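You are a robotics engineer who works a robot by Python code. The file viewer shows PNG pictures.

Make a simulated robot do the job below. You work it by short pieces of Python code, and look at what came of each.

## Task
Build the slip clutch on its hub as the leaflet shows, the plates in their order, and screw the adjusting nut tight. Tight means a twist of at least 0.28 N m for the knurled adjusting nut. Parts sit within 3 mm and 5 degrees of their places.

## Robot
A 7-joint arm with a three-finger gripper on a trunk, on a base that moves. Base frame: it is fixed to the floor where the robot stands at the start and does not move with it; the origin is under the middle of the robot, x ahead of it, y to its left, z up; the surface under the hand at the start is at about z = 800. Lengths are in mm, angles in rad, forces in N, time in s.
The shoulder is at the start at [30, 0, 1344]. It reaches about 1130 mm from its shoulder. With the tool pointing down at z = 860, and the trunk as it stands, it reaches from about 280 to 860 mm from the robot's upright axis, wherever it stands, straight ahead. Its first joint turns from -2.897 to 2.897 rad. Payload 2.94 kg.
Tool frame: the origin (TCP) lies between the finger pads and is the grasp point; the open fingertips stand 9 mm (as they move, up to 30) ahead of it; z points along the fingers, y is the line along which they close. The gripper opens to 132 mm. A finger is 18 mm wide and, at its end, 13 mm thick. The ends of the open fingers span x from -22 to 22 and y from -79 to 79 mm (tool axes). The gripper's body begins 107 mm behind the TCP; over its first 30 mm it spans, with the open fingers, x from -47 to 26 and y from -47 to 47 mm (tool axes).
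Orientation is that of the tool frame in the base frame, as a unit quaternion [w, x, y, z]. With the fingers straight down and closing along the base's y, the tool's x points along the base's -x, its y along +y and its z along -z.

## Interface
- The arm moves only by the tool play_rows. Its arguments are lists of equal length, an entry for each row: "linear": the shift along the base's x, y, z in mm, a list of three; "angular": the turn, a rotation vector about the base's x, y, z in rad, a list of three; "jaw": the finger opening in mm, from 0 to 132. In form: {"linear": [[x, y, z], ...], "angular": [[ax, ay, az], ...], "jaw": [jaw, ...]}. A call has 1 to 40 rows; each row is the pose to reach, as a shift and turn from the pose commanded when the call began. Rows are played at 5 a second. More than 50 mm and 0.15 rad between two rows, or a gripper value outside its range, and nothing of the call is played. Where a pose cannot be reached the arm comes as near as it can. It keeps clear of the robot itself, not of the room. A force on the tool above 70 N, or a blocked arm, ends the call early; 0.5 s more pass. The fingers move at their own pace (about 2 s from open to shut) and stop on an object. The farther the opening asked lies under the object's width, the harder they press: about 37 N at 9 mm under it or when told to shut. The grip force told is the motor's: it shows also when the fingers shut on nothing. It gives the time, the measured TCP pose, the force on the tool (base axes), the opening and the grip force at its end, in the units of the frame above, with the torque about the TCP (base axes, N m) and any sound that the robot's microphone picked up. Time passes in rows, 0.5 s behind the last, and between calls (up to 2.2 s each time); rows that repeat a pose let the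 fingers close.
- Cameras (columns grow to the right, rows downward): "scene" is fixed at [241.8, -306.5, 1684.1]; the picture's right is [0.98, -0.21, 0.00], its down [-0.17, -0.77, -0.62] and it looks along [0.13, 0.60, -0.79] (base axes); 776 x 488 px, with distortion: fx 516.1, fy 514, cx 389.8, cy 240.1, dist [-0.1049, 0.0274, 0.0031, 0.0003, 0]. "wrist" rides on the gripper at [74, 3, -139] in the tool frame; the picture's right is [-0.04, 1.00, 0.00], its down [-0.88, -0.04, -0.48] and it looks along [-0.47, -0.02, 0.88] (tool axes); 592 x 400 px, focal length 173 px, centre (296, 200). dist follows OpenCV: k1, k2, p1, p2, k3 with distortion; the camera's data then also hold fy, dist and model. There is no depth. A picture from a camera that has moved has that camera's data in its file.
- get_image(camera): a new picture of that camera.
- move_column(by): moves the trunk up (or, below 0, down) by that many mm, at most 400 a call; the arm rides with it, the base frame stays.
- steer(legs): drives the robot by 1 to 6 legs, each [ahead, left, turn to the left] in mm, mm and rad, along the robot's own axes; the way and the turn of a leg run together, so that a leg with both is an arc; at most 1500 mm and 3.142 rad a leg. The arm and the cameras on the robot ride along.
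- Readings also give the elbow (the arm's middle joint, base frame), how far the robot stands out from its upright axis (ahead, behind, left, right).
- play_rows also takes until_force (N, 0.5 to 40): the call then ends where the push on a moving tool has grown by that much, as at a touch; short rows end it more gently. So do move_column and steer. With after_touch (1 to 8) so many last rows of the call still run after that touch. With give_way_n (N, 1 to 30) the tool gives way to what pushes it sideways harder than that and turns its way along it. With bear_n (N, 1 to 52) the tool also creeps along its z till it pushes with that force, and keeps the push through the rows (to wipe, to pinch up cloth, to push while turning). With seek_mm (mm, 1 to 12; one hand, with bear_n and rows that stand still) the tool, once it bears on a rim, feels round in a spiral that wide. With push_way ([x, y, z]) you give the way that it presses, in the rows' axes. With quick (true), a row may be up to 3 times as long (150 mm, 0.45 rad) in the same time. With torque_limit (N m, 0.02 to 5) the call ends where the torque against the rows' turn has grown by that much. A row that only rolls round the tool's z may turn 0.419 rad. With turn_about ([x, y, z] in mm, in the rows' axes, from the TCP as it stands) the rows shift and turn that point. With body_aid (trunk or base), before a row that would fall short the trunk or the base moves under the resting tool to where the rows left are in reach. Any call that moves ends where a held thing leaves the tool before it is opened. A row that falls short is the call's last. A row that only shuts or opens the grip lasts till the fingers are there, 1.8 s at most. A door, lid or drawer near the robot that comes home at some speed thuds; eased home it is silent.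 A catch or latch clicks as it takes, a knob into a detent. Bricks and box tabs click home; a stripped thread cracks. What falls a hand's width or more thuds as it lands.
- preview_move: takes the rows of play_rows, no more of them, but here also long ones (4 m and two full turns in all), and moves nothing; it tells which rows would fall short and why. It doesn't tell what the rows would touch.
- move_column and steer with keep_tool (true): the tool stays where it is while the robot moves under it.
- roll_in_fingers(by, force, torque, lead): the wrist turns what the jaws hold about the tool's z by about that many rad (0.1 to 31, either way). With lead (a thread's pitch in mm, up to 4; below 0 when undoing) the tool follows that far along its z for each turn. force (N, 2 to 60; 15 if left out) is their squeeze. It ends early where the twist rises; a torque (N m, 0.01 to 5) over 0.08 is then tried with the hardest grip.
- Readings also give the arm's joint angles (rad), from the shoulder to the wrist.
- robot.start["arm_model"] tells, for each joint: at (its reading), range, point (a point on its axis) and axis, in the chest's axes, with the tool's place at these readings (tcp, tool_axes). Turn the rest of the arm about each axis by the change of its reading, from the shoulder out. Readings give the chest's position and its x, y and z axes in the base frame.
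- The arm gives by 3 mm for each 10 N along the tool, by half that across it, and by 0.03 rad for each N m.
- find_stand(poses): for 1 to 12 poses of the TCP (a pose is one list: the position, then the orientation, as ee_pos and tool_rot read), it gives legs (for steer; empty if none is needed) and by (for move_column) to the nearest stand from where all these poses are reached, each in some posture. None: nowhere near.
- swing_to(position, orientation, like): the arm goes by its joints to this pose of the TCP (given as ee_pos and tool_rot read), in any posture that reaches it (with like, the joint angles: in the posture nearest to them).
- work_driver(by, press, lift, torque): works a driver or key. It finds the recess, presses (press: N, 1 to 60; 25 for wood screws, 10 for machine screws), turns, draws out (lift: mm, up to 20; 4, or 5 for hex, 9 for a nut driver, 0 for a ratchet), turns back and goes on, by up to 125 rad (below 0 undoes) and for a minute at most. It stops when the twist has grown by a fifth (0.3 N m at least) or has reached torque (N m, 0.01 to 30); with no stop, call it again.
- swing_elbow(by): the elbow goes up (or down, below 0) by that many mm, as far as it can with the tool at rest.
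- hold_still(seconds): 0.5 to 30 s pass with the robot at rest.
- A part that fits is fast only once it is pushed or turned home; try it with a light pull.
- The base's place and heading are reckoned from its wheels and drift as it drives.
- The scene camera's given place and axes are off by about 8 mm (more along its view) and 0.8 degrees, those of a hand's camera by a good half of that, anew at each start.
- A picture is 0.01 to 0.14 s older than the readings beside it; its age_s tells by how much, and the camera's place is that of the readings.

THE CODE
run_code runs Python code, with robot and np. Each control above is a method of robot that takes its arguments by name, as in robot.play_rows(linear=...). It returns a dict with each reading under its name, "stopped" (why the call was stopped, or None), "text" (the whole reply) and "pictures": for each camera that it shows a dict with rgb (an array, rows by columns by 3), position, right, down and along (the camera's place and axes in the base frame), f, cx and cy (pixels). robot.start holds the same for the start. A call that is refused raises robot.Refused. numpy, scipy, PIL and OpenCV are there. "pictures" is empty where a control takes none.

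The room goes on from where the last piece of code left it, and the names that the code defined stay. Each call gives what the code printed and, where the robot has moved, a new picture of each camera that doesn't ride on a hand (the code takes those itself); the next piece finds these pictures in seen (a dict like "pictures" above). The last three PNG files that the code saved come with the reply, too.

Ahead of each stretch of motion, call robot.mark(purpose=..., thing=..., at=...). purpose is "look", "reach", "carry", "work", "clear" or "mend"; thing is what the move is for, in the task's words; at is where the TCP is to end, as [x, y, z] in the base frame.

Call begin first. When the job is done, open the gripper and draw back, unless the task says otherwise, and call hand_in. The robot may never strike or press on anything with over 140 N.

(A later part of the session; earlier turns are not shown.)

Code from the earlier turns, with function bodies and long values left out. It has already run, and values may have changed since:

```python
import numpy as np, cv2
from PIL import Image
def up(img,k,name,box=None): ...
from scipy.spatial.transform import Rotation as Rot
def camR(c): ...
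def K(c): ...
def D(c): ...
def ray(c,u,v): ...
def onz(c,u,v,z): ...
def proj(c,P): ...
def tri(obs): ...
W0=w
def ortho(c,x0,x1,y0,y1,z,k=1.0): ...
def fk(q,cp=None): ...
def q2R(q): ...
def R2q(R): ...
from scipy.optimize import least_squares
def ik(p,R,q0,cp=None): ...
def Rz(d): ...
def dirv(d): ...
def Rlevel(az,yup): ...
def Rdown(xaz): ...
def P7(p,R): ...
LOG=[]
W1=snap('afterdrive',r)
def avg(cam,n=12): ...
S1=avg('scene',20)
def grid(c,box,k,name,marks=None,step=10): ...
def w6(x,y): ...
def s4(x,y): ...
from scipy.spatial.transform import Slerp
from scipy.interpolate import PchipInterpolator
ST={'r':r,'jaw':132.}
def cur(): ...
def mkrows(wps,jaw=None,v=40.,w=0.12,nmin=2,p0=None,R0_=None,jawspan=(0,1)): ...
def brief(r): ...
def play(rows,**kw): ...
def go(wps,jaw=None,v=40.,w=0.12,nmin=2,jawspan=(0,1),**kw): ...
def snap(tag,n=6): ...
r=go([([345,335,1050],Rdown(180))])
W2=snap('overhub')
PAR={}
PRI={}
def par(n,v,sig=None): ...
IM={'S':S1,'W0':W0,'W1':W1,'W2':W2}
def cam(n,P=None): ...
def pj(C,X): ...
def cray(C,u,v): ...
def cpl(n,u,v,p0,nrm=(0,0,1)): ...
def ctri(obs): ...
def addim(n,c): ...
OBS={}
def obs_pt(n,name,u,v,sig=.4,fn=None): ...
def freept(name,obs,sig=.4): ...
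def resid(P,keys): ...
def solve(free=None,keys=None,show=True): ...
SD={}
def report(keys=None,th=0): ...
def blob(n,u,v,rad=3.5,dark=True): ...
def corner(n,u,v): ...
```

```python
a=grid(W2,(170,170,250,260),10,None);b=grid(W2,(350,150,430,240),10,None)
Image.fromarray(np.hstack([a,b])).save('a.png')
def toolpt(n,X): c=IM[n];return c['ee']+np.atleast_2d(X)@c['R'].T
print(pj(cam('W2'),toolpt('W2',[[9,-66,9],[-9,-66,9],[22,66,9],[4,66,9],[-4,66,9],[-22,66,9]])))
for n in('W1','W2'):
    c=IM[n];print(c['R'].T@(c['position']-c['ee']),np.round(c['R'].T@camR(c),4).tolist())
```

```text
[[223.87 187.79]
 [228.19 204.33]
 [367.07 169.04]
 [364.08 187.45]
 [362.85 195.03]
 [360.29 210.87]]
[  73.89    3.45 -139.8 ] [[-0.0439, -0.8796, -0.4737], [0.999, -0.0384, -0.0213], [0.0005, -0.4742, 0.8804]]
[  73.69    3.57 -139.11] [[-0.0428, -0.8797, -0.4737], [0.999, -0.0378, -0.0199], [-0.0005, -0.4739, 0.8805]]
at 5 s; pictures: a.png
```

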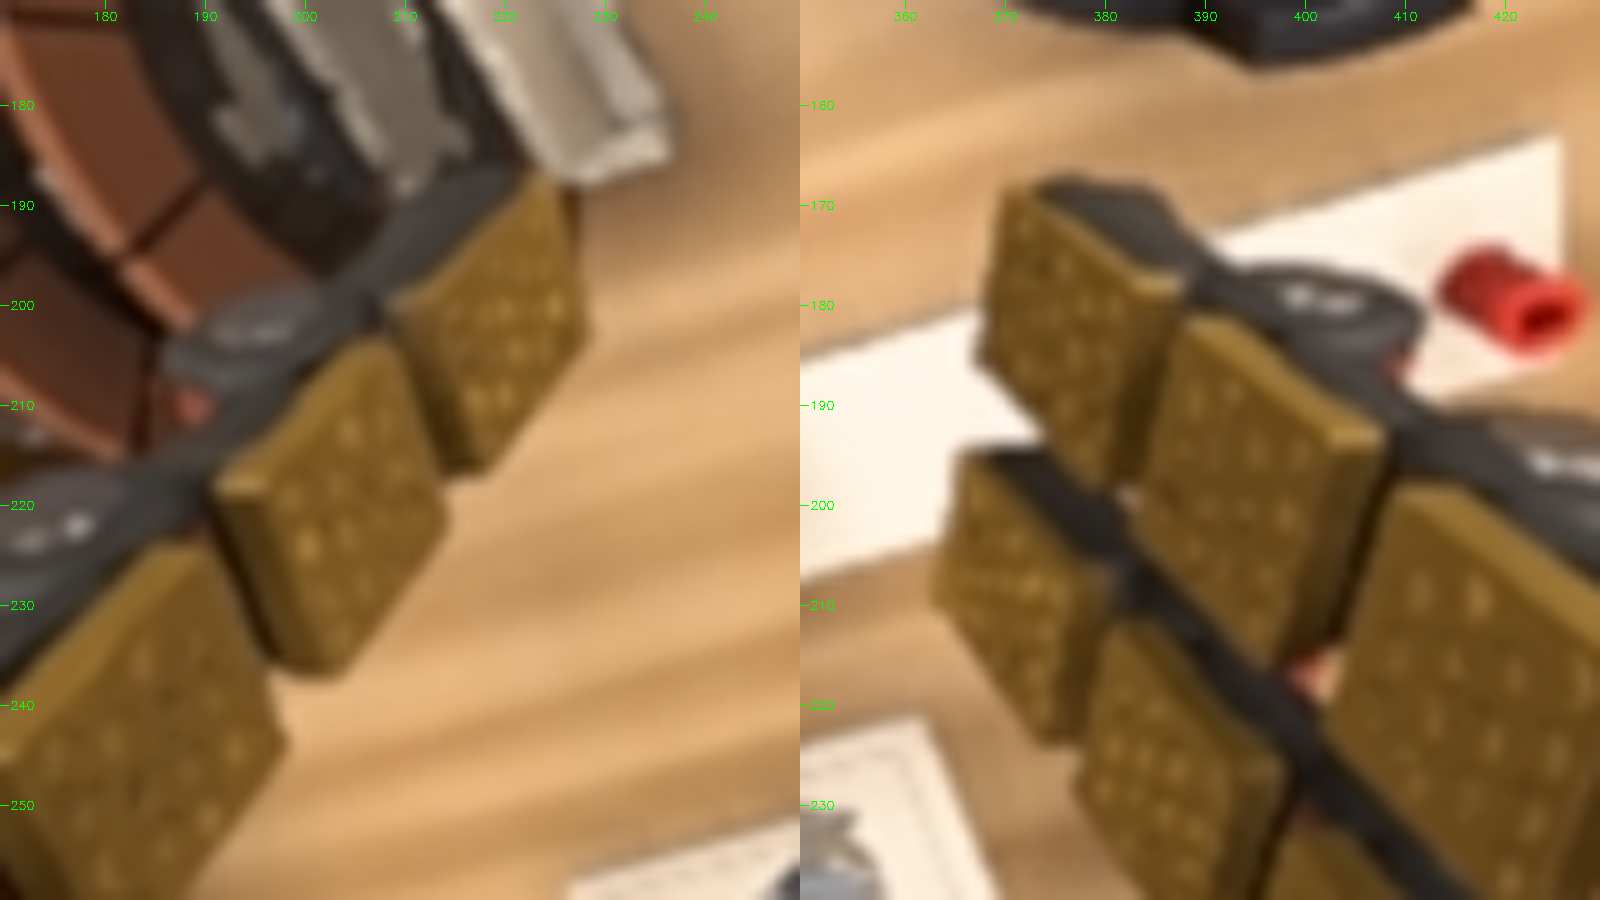

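```python
def toolim(n):
    c=IM[n];Rt=c['R'].T
    return dict(rgb=c['rgb'],position=Rt@(c['position']-c['ee']),right=Rt@c['right'],down=Rt@c['down'],along=Rt@c['along'],f=c['f'],cx=c['cx'],cy=c['cy'])
IM['T2']=toolim('W2')
par('tip',[9,66,0],[1,.5,.5])
def tipf(P):
    z,y,e=P['tip'];return np.array([[9+e,-y,z],[-9-e,-y,z],[22+e,y,z],[4-e,y,z],[-4+e,y,z],[-22-e,y,z]])
OBS[('T2','tips')]=('T2',tipf,np.array([(225.3,186.5),(228.8,203),(369.5,168.2),(366.8,185.8),(365,194.5),(362.5,209.5)]),None,.6)
from scipy.ndimage import map_coordinates
def lin(n):
    c=IM[n]
    if 'g' not in c: c['g']=c['rgb'].astype(float)
    return c['g']
def edge(n,name,curve,ts,rad=2.,sig=.5,minc=12,sgn=0):
    ts=np.array(ts,float);C=cam(n)
    p=pj(C,curve(PAR,ts));t=pj(C,curve(PAR,ts+.05))-p;t/=np.linalg.norm(t,axis=1)[:,None];nr=np.stack([t[:,1],-t[:,0]],1)
    s=np.arange(-rad-.5,rad+.51,.1);g=lin(n);keep=[];uv=[]
    for i in range(len(ts)):
        q=p[i]+s[:,None]*nr[i]
        if q.min()<1 or q[:,0].max()>g.shape[1]-2 or q[:,1].max()>g.shape[0]-2: continue
        pr=np.mean([np.stack([map_coordinates(g[...,ch],[(q+o*t[i])[:,1],(q+o*t[i])[:,0]],order=1) for ch in range(3)],1) for o in(-.7,0,.7)],0)
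        d=pr[10:]-pr[:-10];m=np.linalg.norm(d,axis=1)/np.sqrt(3)
        if sgn: m=m*(np.sign(d.sum(1))==sgn)
        j=m.argmax()
        if m[j]<minc or j==0 or j==len(m)-1: continue
        lo=j;hi=j
        while lo>0 and m[lo-1]>.7*m[j]:lo-=1
        while hi<len(m)-1 and m[hi+1]>.7*m[j]:hi+=1
        ww=m[lo:hi+1]-.7*m[j];sj=(s[5:-5][lo:hi+1]*ww).sum()/ww.sum()
        keep.append(i);uv.append(p[i]+sj*nr[i])
    if len(keep)<2: OBS.pop((n,name),None);return
    tk=ts[keep]
    OBS[(n,name)]=(n,lambda P:curve(P,tk),np.array(uv),nr[keep],sig)
def hcirc(cn,rz):
    def f(P,ts):
        r_,z=P[rz];a=np.radians(ts);c=P[cn];return np.stack([c[0]+r_*np.cos(a),c[1]+r_*np.sin(a),np.full(len(a),z)],1)
    return f
def show(n,box,k,name,curves=(),obs=True):
    C=cam(n);m=[]
    for cv_ in curves:
        X=cv_(PAR,np.arange(0,360,6.)) if callable(cv_) else cv_
        m+=[(u,v,(0,255,0)) for u,v in pj(C,X)]
    if obs:
        for k_,o in OBS.items():
            if o[0]==n: m+=[(u,v,(255,0,255)) for u,v in o[2]]
    return grid(IM[n],box,k,name,m)
solve(show=['he_t','he_r','tip','h1','h2','h3','bf1a','bf1b','bf2a','bf2b','strip','lfL','lfR'])
hc=(PAR['h1']+PAR['h3'])/2;print(hc)
for n,pts in dict(W2=[(241.3,133),(304.8,133),(251,141),(288,141),(295.5,137),(269.5,142.5)],W1=[w6(771,500),w6(1074,470),w6(870,510),w6(816,510)]).items():
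    for z in (830,850,870,890):
        print(n,z,[np.round(cpl(n,u,v,z)[:2]-hc[:2],1).tolist() for u,v in pts])
grid(S1,(315,220,410,310),12,'a.png');
```

```text
he_t [-0.94, 1.14, 0.83] +- [0.88, 0.96, 1.45]
he_r [-0.0023, 0.0011, -0.0032] +- [0.0046, 0.0038, 0.0026]
h1 [251.39, 328.59, 813.26] +- [1.48, 1.13, 2.82]
h2 [282.78, 225.8, 813.85] +- [1.57, 1.28, 2.55]
h3 [384.95, 256.49, 814.58] +- [1.78, 1.63, 3.38]
bf1a [262.38, 622.03, 840.51] +- [1.58, 7.13, 8.59]
bf1b [304.85, 616.72, 843.31] +- [1.7, 6.51, 7.91]
bf2a [206.2, 584.88, 842.82] +- [1.84, 5.02, 6.84]
bf2b [188.89, 547.7, 839.01] +- [2.35, 5.34, 8.47]
strip [394.14, 628.9, 804.04] +- [2.43, 5.49, 6.8]
lfR [676.1, 107.38, 804.38] +- [3.07, 2.27, 3.6]
lfL [551.13, 505.26, 805.57] +- [2.59, 2.87, 3.93]
tip [8.96, 66.09, -0.35] +- [0.97, 0.46, 0.23]
[318.17 292.54 813.92]
W2 830 [[-6.7, -64.2], [-2.1, 60.5], [9.0, -47.6], [11.8, 26.7], [4.7, 42.0], [13.3, -10.8]]
W2 850 [[-9.1, -58.2], [-4.7, 59.7], [5.8, -42.4], [8.4, 27.7], [1.7, 42.2], [9.8, -7.7]]
W2 870 [[-11.4, -52.1], [-7.3, 58.8], [2.6, -37.3], [5.0, 28.7], [-1.3, 42.3], [6.4, -4.6]]
W2 890 [[-13.8, -46.0], [-9.9, 58.0], [-0.6, -32.2], [1.7, 29.7], [-4.2, 42.5], [2.9, -1.5]]
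W1 830 [[-1.9, -57.4], [-8.4, 65.9], [3.4, -16.2], [2.6, -38.6]]
W1 850 [[-3.6, -59.6], [-9.8, 58.4], [1.6, -20.3], [0.7, -41.7]]
W1 870 [[-5.2, -61.9], [-11.2, 50.8], [-0.3, -24.3], [-1.1, -44.8]]
W1 890 [[-6.9, -64.2], [-12.5, 43.2], [-2.2, -28.4], [-2.9, -47.9]]
at 5 s; pictures: a.png
```

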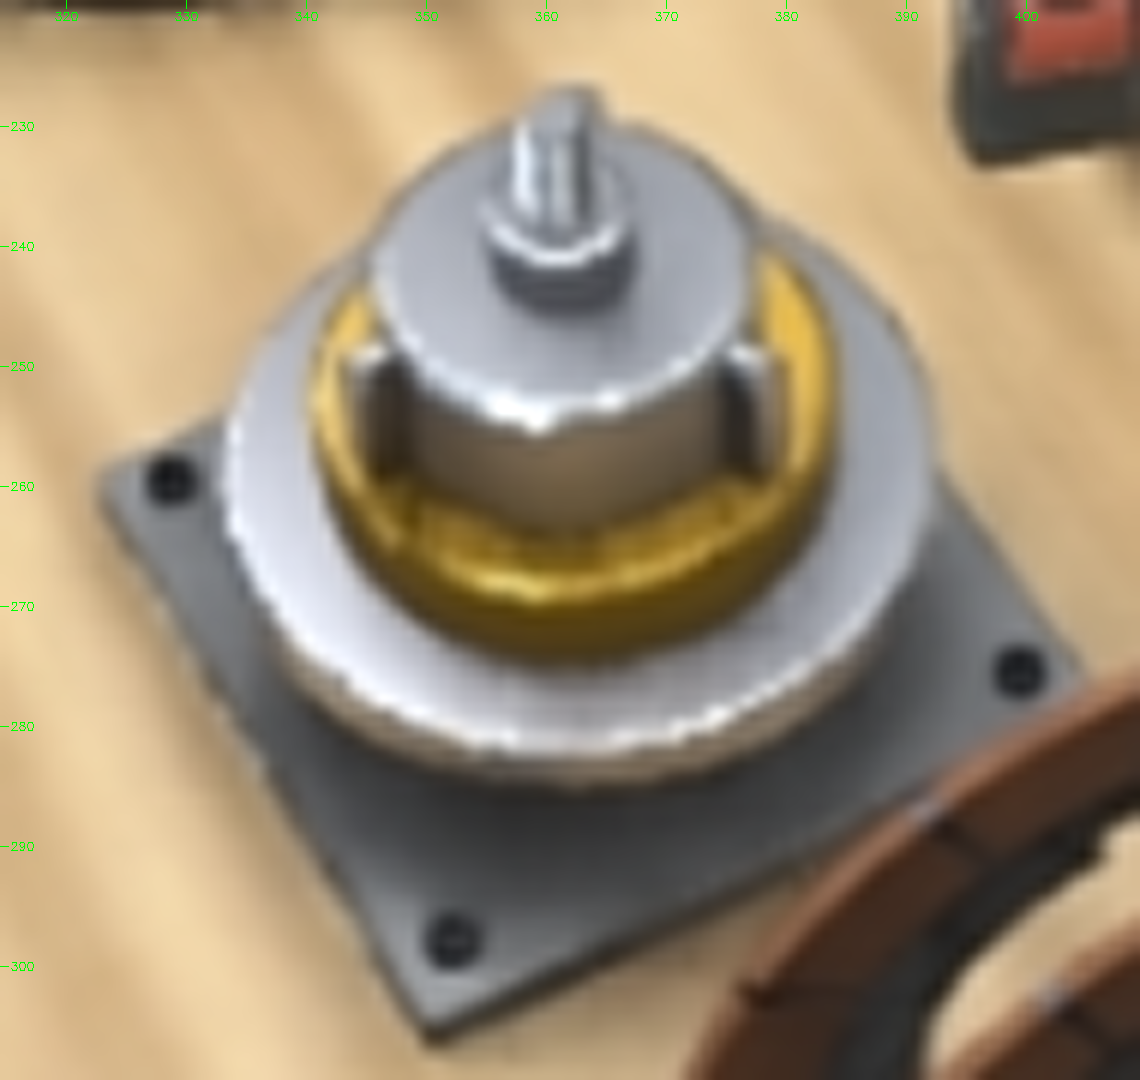

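```python
par('hub',[318.2,292.5]);par('base',[75.8,17.0,814])
def hole(k): return lambda P:np.array([[*(P['hub']+P['base'][0]*dirv(P['base'][1]+135+90*k)[:2]),P['base'][2]]])
for k,hn in enumerate(['h1','h2','h3']):
    for key in [x for x in OBS if x[1]==hn]:
        o=OBS[key];OBS[key]=(o[0],hole(k))+o[2:]
    PAR.pop(hn)
obs_pt(*blob('W2',307.7,150.6,4)[:1],'h4',*blob('W2',307.7,150.6,4)[1:],.25,hole(3))
par('flange',[59,849]);par('bush',[42.3,867]);par('htop',[31,900]);par('collar',[10,912],[2,6]);par('studtop',[940],[15])
FL=hcirc('hub','flange');BU=hcirc('hub','bush');HT=hcirc('hub','htop');CO=hcirc('hub','collar')
obs_pt('S','stud',362,229,.7,lambda P:np.array([[*P['hub'],P['studtop'][0]]]))
al=np.arange(0,360,8.)
for it in range(3):
    edge('W2','fl',FL,np.r_[0:290:8],sig=.5);edge('W1','fl',FL,np.r_[110:400:8],sig=.5)
    edge('S','fl',FL,np.r_[-25:45:8,125:190:8],sig=.6,minc=6)
    edge('W2','bu',BU,np.r_[30:65:6,90:185:6],sig=.5);edge('W1','bu',BU,np.r_[210:305:6],rad=1.5,sig=.7)
    edge('S','bu',BU,np.r_[-10:30:6,140:185:6],sig=.6)
    edge('W2','ht',HT,np.r_[20:62:6,95:180:6],rad=1.5,sig=.5,sgn=0);edge('W1','ht',HT,np.r_[215:300:6],rad=1.5,sig=.5)
    edge('S','ht',HT,np.r_[0:55:8,115:170:8,225:300:8],rad=1.8,sig=.6,minc=6)
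    solve(show=False)
solve(show=['he_t','he_r','hub','base','flange','bush','htop','studtop']);report(th=.25)
cs=[FL,BU,HT,CO]
Image.fromarray(np.hstack([show('W2',(230,85,320,175),8,None,cs),show('S',(315,220,405,310),8,None,cs)])).save('a.png')
```

```text
he_t [-0.67, 1.58, 0.73] +- [0.59, 0.68, 1.44]
he_r [0.0004, -0.0007, -0.0031] +- [0.0031, 0.0027, 0.0025]
hub [317.69, 292.51] +- [0.93, 0.68]
base [75.97, 16.89, 812.92] +- [0.34, 0.21, 2.34]
flange [59.15, 847.79] +- [0.26, 2.24]
bush [43.89, 861.19] +- [0.23, 2.39]
htop [30.13, 899.01] +- [0.19, 2.11]
studtop [937.51] +- [2.85]
[(('S', 'bf2a'), 2, 0.32), (('S', 'stud'), 2, 0.98), (('S', 'fl'), 17, 0.34), (('W2', 'bu'), 22, 0.31), (('S', 'bu'), 14, 0.65), (('W2', 'ht'), 22, 0.49), (('S', 'ht'), 24, 0.65)]
at 5 s; pictures: a.png
```

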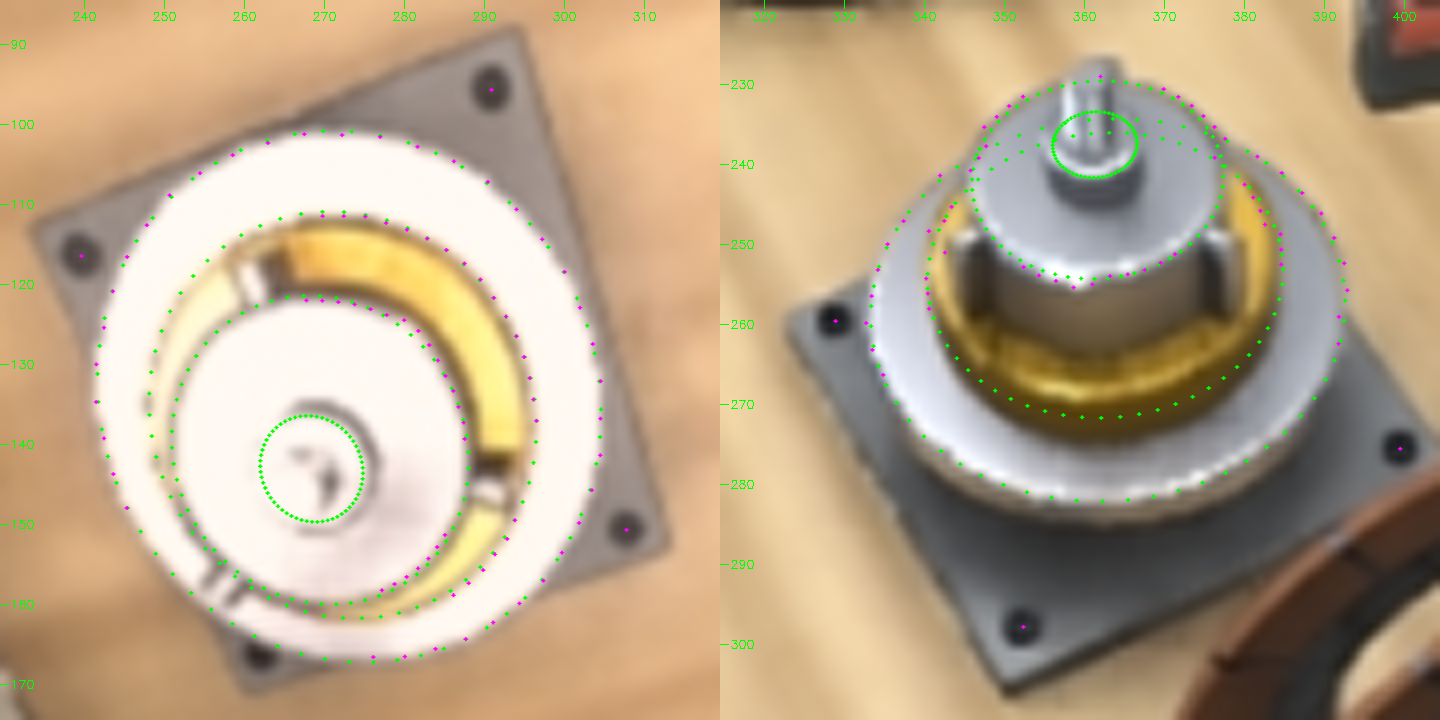

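```python
for k in [k for k in OBS if k[1]=='bu']: OBS.pop(k)
PAR.pop('bush')
par('bk',[272,536]);par('bkf',[86,843,84,14]);par('bko',[86,813]);par('bkb',[43,804]);par('bkt',[43,822]);par('bki',[76])
def bcorner(k,sg): return lambda P:np.array([[*(P['bk']+P['bkf'][0]*dirv(P['bkf'][2]+72*k+sg*P['bkf'][3])[:2]),P['bkf'][1]]])
for hn,k,sg in [('bf1a',0,1),('bf1b',0,-1),('bf2a',1,-1),('bf2b',1,1)]:
    for key in [x for x in OBS if x[1]==hn]:
        o=OBS[key];OBS[key]=(o[0],bcorner(k,sg))+o[2:]
    PAR.pop(hn)
obs_pt('W2','bf0a',416.8,150.3,.6,bcorner(-1,1));obs_pt('W2','bf0b',395,156.5,.8,bcorner(-1,-1));obs_pt('W1','bf0a',455,134.8,.6,bcorner(-1,1))
obs_pt('W2','bf3b',365,83,.8,bcorner(2,1));obs_pt('W2','bf4a',356.5,125,.8,bcorner(3,-1));obs_pt('W1','bf4a',409.5,113.5,.8,bcorner(3,-1))
obs_pt('S','bf3b',314.8,208,.8,bcorner(2,1));obs_pt('S','bf4a',344,204.5,.8,bcorner(3,-1))
solve(free=['bk','bkf']);report(th=.4)
BO=lambda P,t:hcirc('bk','x')({'bk':P['bk'],'x':[P['bkf'][0],P['bko'][1]]},t)
BL=lambda P,t:hcirc('bk','x')({'bk':P['bk'],'x':[P['bkf'][0],P['bkb'][1]]},t)
BB=hcirc('bk','bkb');BT=lambda P,t:hcirc('bk','x')({'bk':P['bk'],'x':[P['bkb'][0],P['bkt'][1]]},t)
cs=[BO,BL,BB,BT]
Image.fromarray(np.hstack([show('W2',(340,35,470,165),6,None,cs),show('S',(280,140,378,238),8,None,cs)[:780]])).save('a.png')
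```

```text
bk [276.97, 534.65] +- [0.29, 1.38]
bkf [88.98, 839.78, 85.82, 14.04] +- [0.54, 2.0, 0.18, 0.16]
[(('S', 'stud'), 2, 0.98), (('W2', 'ht'), 22, 0.49), (('S', 'ht'), 24, 0.65), (('W1', 'bf4a'), 2, 0.44), (('S', 'bf3b'), 2, 1.05)]
at 5 s; pictures: a.png
```

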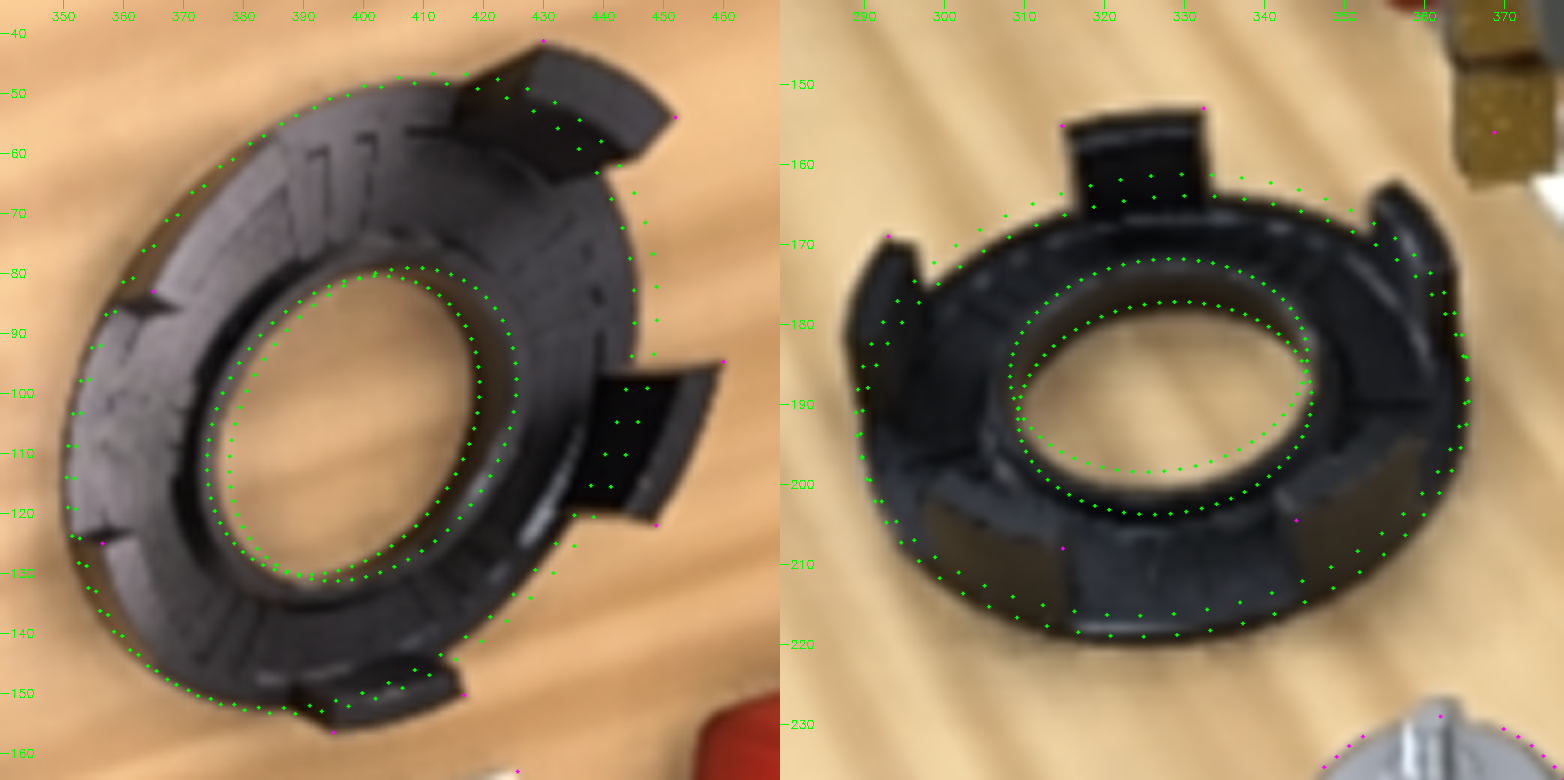

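```python
par('bko',[89,808]);par('bkb',[43,802]);par('bkt',[43,816])
for it in range(3):
    for n in('W2','W1'):
        edge(n,'bo',BO,np.r_[104:140:6,34:68:6],rad=2.5 if it==0 else 1.5,minc=25);edge(n,'bl',BL,np.r_[205:320:6],rad=2.5 if it==0 else 1.5,minc=25)
        edge(n,'bb',BB,np.r_[20:150:8],rad=2.5 if it==0 else 1.5,minc=25);edge(n,'bt',BT,np.r_[200:330:8],rad=2.5 if it==0 else 1.5,minc=25)
    edge('S','bo',BO,np.r_[104:135:6,40:68:6],minc=25);edge('S','bl',BL,np.r_[190:335:8],minc=25)
    edge('S','bb',BB,np.r_[25:145:8],minc=25);edge('S','bt',BT,np.r_[205:325:8],minc=25)
    solve(show=False)
solve(show=['he_t','he_r','hub','base','flange','htop','bk','bkf','bko','bkb','bkt']);report(th=.3)
zt=PAR['bkf'][1]
for n,u,v in [('W2',426.5,50),('W2',445,61),('W2',452.7,96.5),('W2',443.5,120),('W1',469.7,54.5),('W1',483,64)]:
    d=cpl(n,u,v,zt)[:2]-PAR['bk'];print(np.linalg.norm(d),np.degrees(np.arctan2(d[1],d[0])))
Image.fromarray(np.hstack([show('W2',(340,35,470,165),6,None,cs),show('S',(280,140,378,238),8,None,cs)[:780]])).save('a.png')
```

```text
he_t [-0.75, 1.65, 0.67] +- [0.56, 0.66, 1.44]
he_r [0.0, -0.0009, -0.0034] +- [0.0027, 0.0025, 0.0024]
hub [317.52, 292.51] +- [0.88, 0.66]
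base [75.82, 16.88, 813.69] +- [0.3, 0.2, 2.11]
flange [59.03, 848.42] +- [0.23, 2.03]
htop [30.09, 899.48] +- [0.18, 1.98]
bk [277.19, 533.09] +- [1.06, 1.37]
bkf [88.82, 841.92, 85.91, 14.03] +- [0.44, 2.32, 0.25, 0.16]
bko [203146.61, 807.98] +- [0.0, 2.46]
bkb [43.55, 801.64] +- [0.31, 2.42]
bkt [-155091.9, 817.96] +- [0.0, 2.43]
[(('S', 'bf1b'), 2, 0.3), (('S', 'stud'), 2, 0.94), (('S', 'fl'), 17, 0.35), (('W2', 'ht'), 22, 0.47), (('S', 'ht'), 24, 0.65), (('W2', 'bf0a'), 2, 0.43), (('W2', 'bf0b'), 2, 0.42), (('W2', 'bf3b'), 2, 0.53), (('W2', 'bf4a'), 2, 0.4), (('W1', 'bf4a'), 2, 0.66), (('S', 'bf3b'), 2, 0.87)]
78.74261887419387 172.1848122080574
77.19378259913606 144.76957009518955
76.97637802113927 99.77195663510676
77.32778183325841 72.01571570697226
80.26721776085677 172.97463713482068
76.87986718692738 144.6004019973084
at 5 s; pictures: a.png
```

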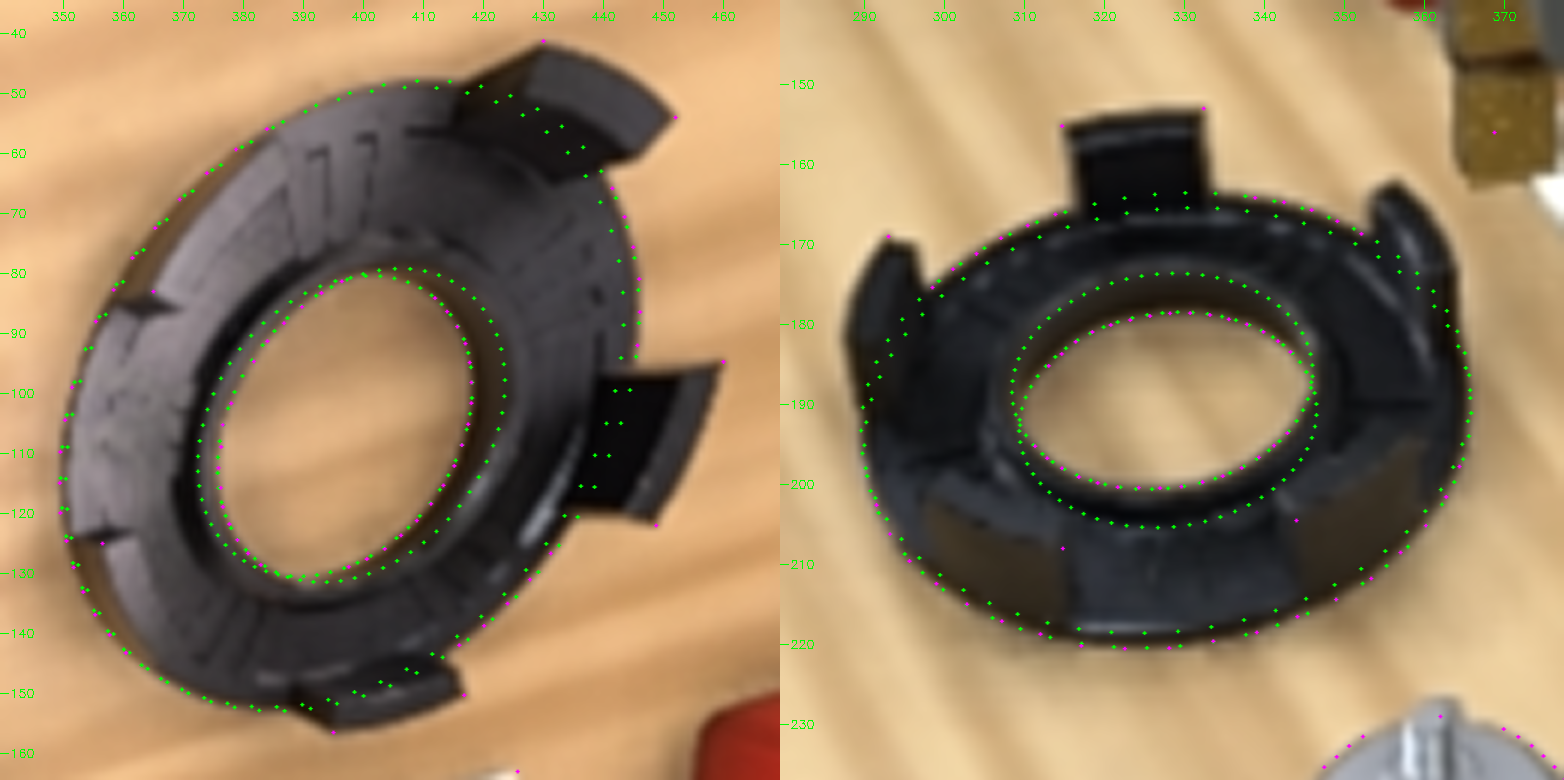

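```python
par('bko',[89,PAR['bko'][1]],[.01,1e3]);par('bkt',[43,PAR['bkt'][1]],[.01,1e3])
def polar(p,c): d=np.array(p)[:2]-c;return round(float(np.linalg.norm(d)),1),round(float(np.degrees(np.arctan2(d[1],d[0]))),1)
for z in(888,893,898):
    print(z,[polar(cpl(n,u,v,z),PAR['hub']) for n,u,v in[('W2',260.5,119.3),('W2',291,146),('W2',257.5,157.8),('S',345,249),('S',376.5,248.8),('W1',*w6(937,410))]])
def rect(n,p0,ex,ey,xr,yr,k=3,name=None,step=20):
    xs=np.arange(xr[0],xr[1],1/k);ys=np.arange(yr[1],yr[0],-1/k);X,Y=np.meshgrid(xs,ys)
    Pw=np.array(p0)+X.reshape(-1,1)*ex+Y.reshape(-1,1)*ey;C=cam(n)
    uv=pj(C,Pw);uv[((Pw-C['p'])@C['R'][:,2])<1]=-99
    uv=uv.reshape(X.shape+(2,)).astype(np.float32)
    im=cv2.remap(IM[n]['rgb'],uv[...,0],uv[...,1],cv2.INTER_CUBIC)
    for x in range(int(np.ceil(xr[0]/step))*step,int(xr[1]),step):
        U=int((x-xr[0])*k);cv2.line(im,(U,0),(U,8),(0,255,0),1);cv2.putText(im,str(x),(U-12,20),0,.4,(0,255,0),1)
    for y in range(int(np.ceil(yr[0]/step))*step,int(yr[1]),step):
        V=int((yr[1]-y)*k);cv2.line(im,(0,V),(8,V),(0,255,0),1);cv2.putText(im,str(y),(10,V+4),0,.4,(0,255,0),1)
    if name:Image.fromarray(im).save(name)
    return im
grid(S1,(360,260,510,430),8,'a.png');grid(W2,(65,120,245,250),8,'b.png');grid(W1,(190,110,310,215),10,'c.png');
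```

```text
888 [(35.0, -159.3), (35.7, 73.0), (38.5, -42.4), (33.6, -177.4), (29.5, -29.6), (34.0, -168.4)]
893 [(34.9, -160.9), (35.6, 74.5), (36.8, -42.3), (34.2, -171.0), (31.0, -36.2), (34.3, -166.4)]
898 [(34.9, -162.5), (35.5, 76.1), (35.1, -42.3), (35.3, -164.9), (32.8, -42.2), (34.7, -164.4)]
at 5 s; pictures: a.png, b.png, c.png
```

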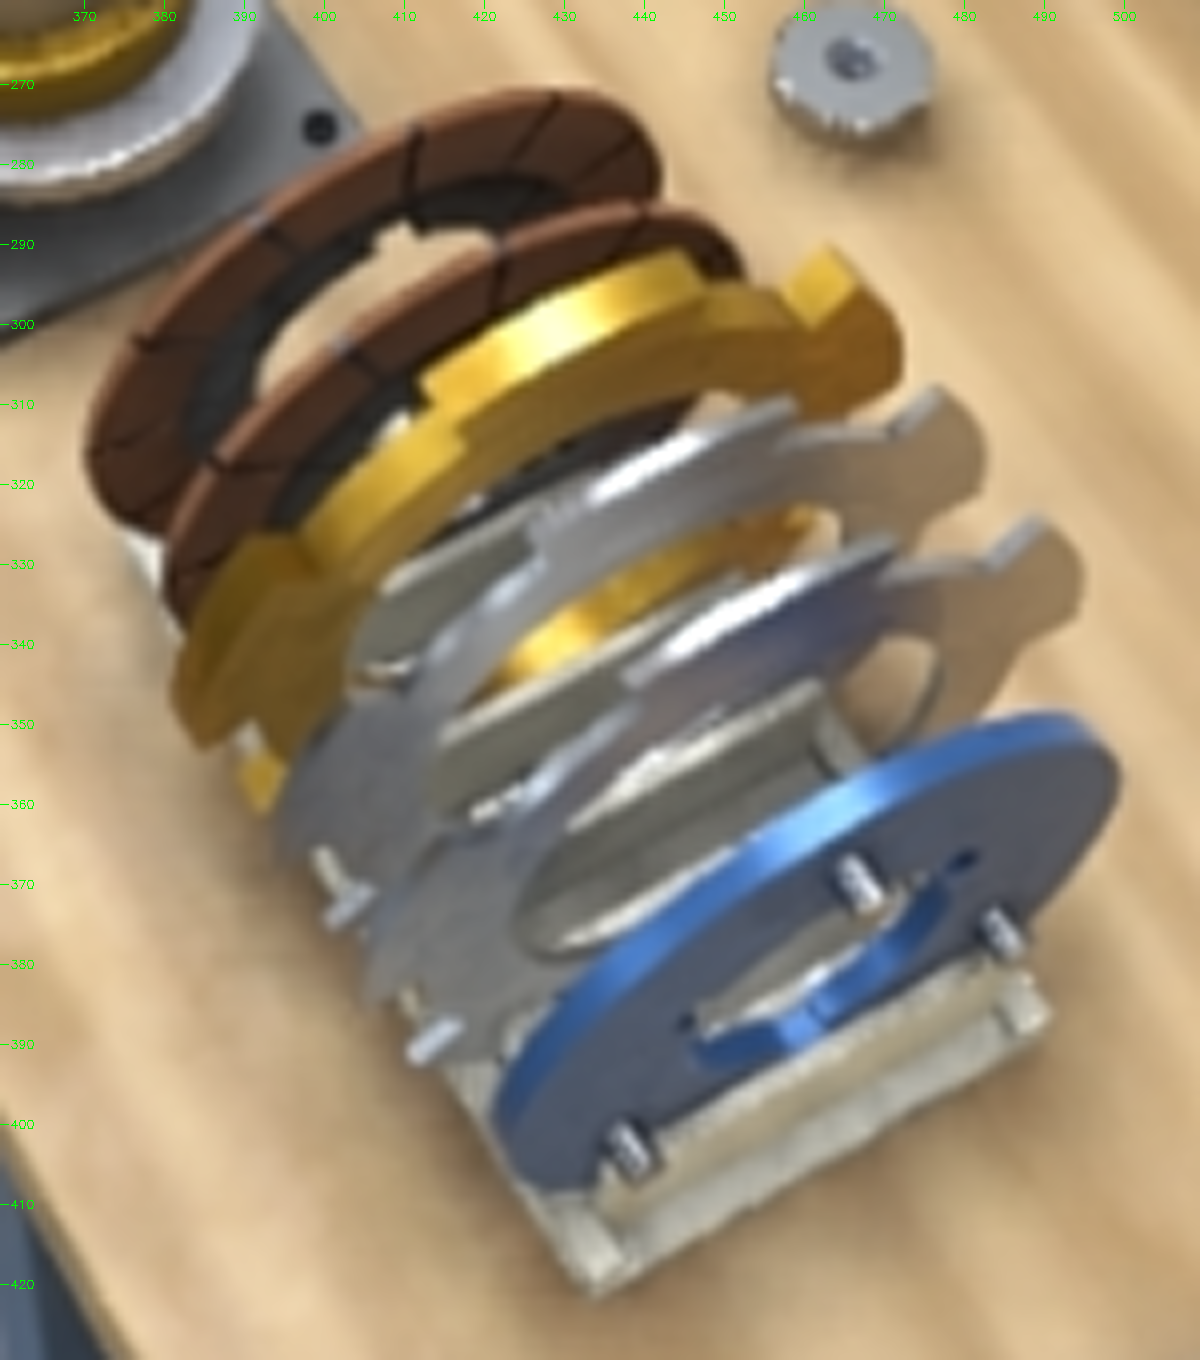

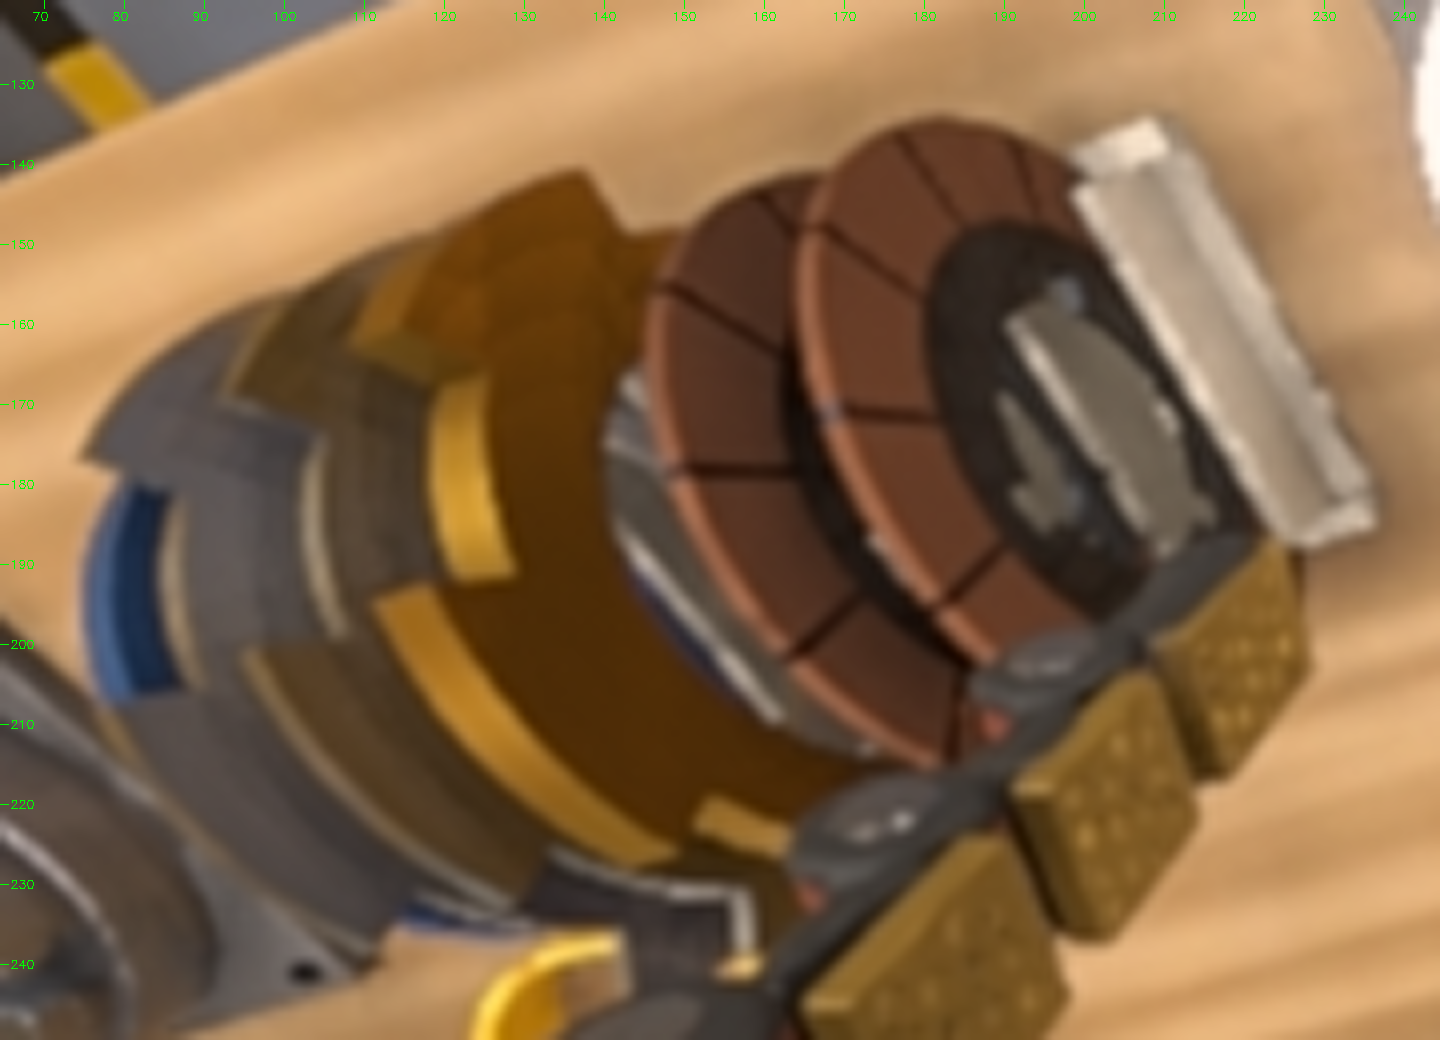

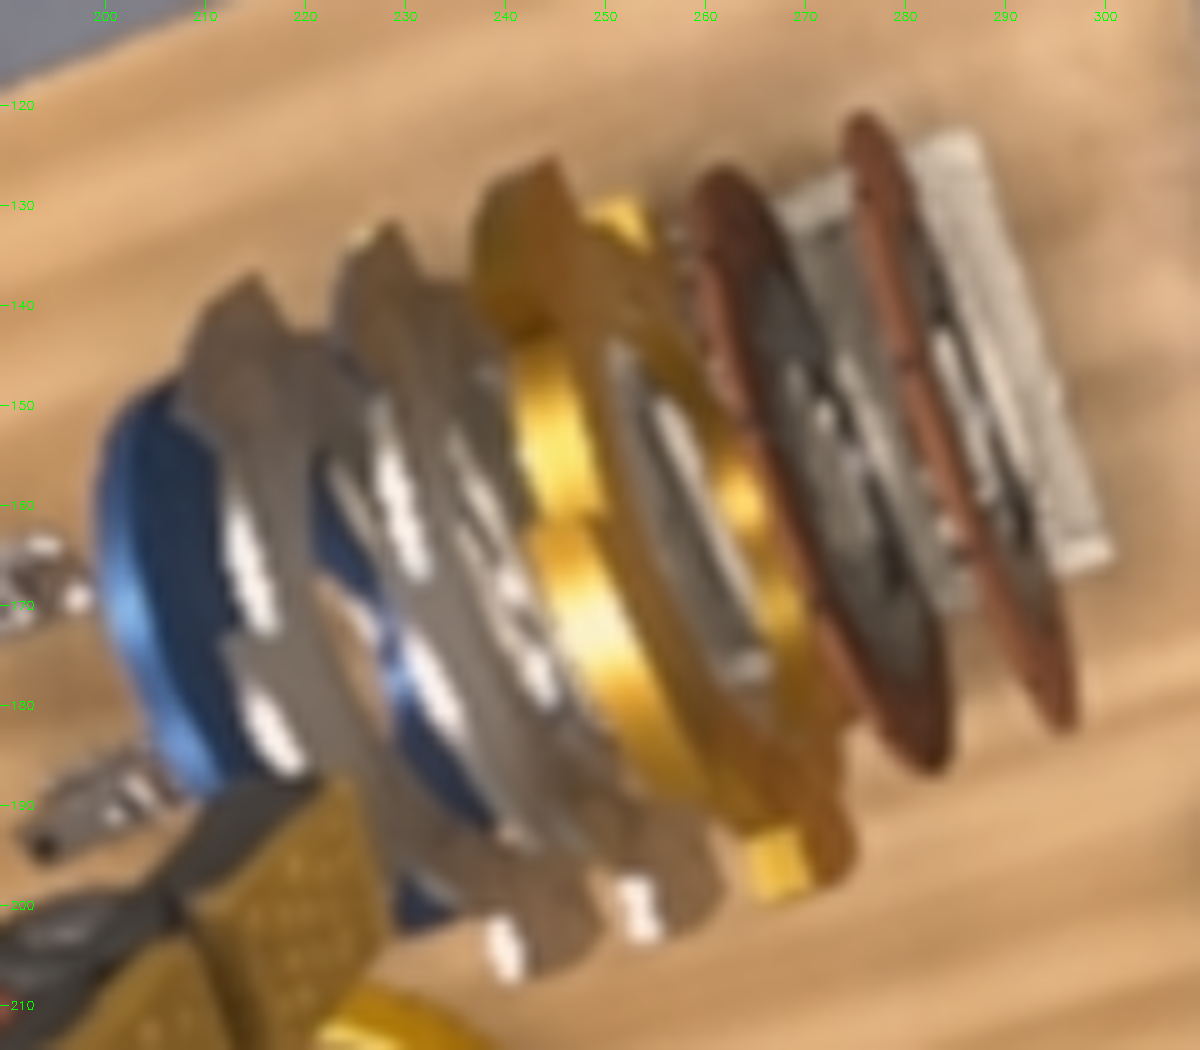

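```python
gb=np.r_[PAR['bk']+83*dirv(85.9)[:2],843]
robot.mark(purpose='reach',thing='clutch basket',at=gb.tolist())
r=go([(gb+[0,0,215],Rdown(175.9))],jaw=32)
r=robot.move_column(by=-150);ST['r']=r;brief(r)
W3=snap('overbasket');addim('W3',W3)
print(Rot.from_matrix(cur()[1]@Rdown(175.9).T).as_rotvec(degrees=True))
show('W3',(0,0,592,400),2.5,'w.png',[BO,BL,BB,BT,FL,HT]);
```

```text
t 7.4 p [284.3, 617.3, 1059.3] F [0.5, 0.1, -0.1] T [-0.01, 0.0, -0.01] w 31.8 g 0.1 q [-0.689, 0.375, 0.602, 1.545, -0.005, 0.614, 0.77] stop None
   ["joints allow a turn about the tool's z of: [2.094, -3.665]"]
t 9.9 p [285.0, 616.4, 907.9] F [0.3, -0.9, 0.3] T [-0.01, 0.02, 0.02] w 31.8 g 0.1 q [-0.688, 0.374, 0.614, 1.534, -0.002, 0.614, 0.766] stop None
[-0.11  0.   -0.14]
at 10 s; pictures: scene, w.png
```

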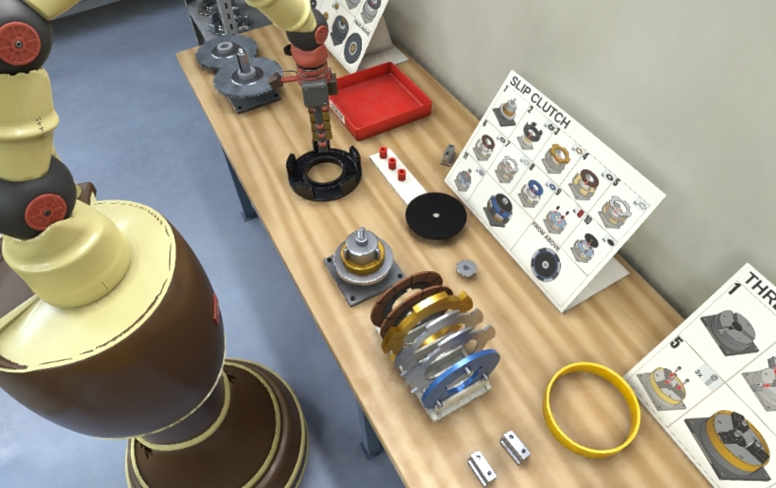

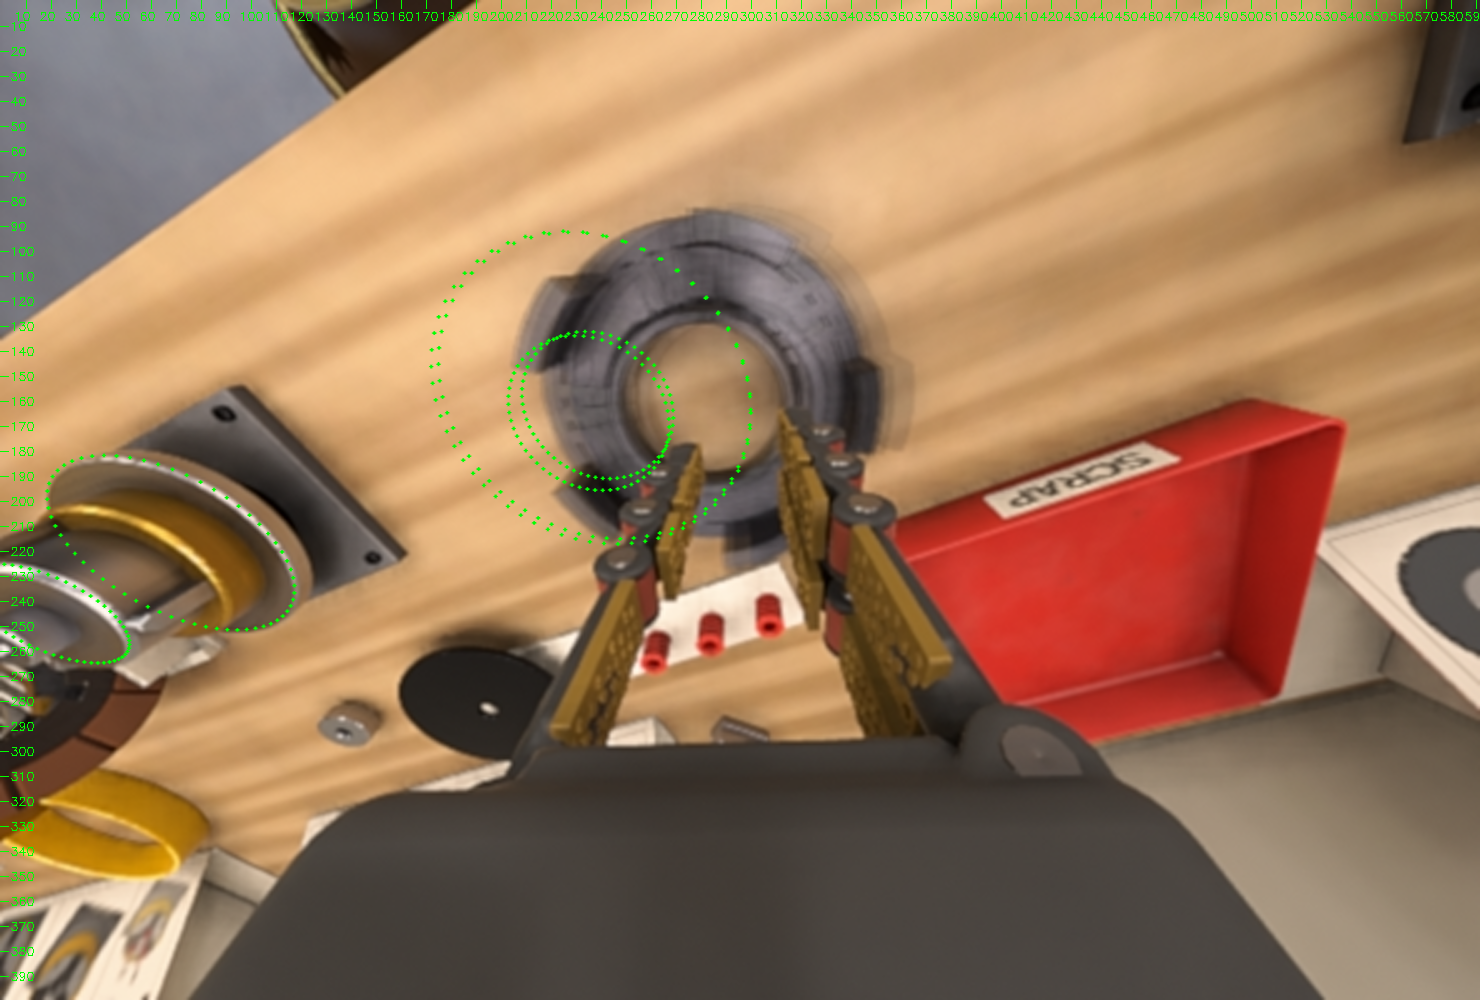

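```python
L=[robot.get_image(camera='wrist') for i in range(6)]
print(L[0]['text'],L[0]['taken'],[l['pictures']['wrist']['age_s'] for l in L])
print([round(float(np.abs(l['pictures']['wrist']['rgb'][80:230,200:370].astype(float)-L[0]['pictures']['wrist']['rgb'][80:230,200:370]).mean()),2) for l in L])
W3=snap('overbasket');addim('W3',W3)
S2=avg('scene',10)
show('W3',(180,60,400,280),5,'w.png',[],obs=False);
Image.fromarray(np.hstack([grid(S1,(270,110,530,430),3,None),grid(S2,(270,110,530,430),3,None)])).save('a.png')
```

```text
taken  [0.023, 0.023, 0.023, 0.023, 0.023, 0.023]
[0.0, 4.83, 4.92, 1.64, 15.75, 1.28]
at 10 s; pictures: w.png, a.png
```

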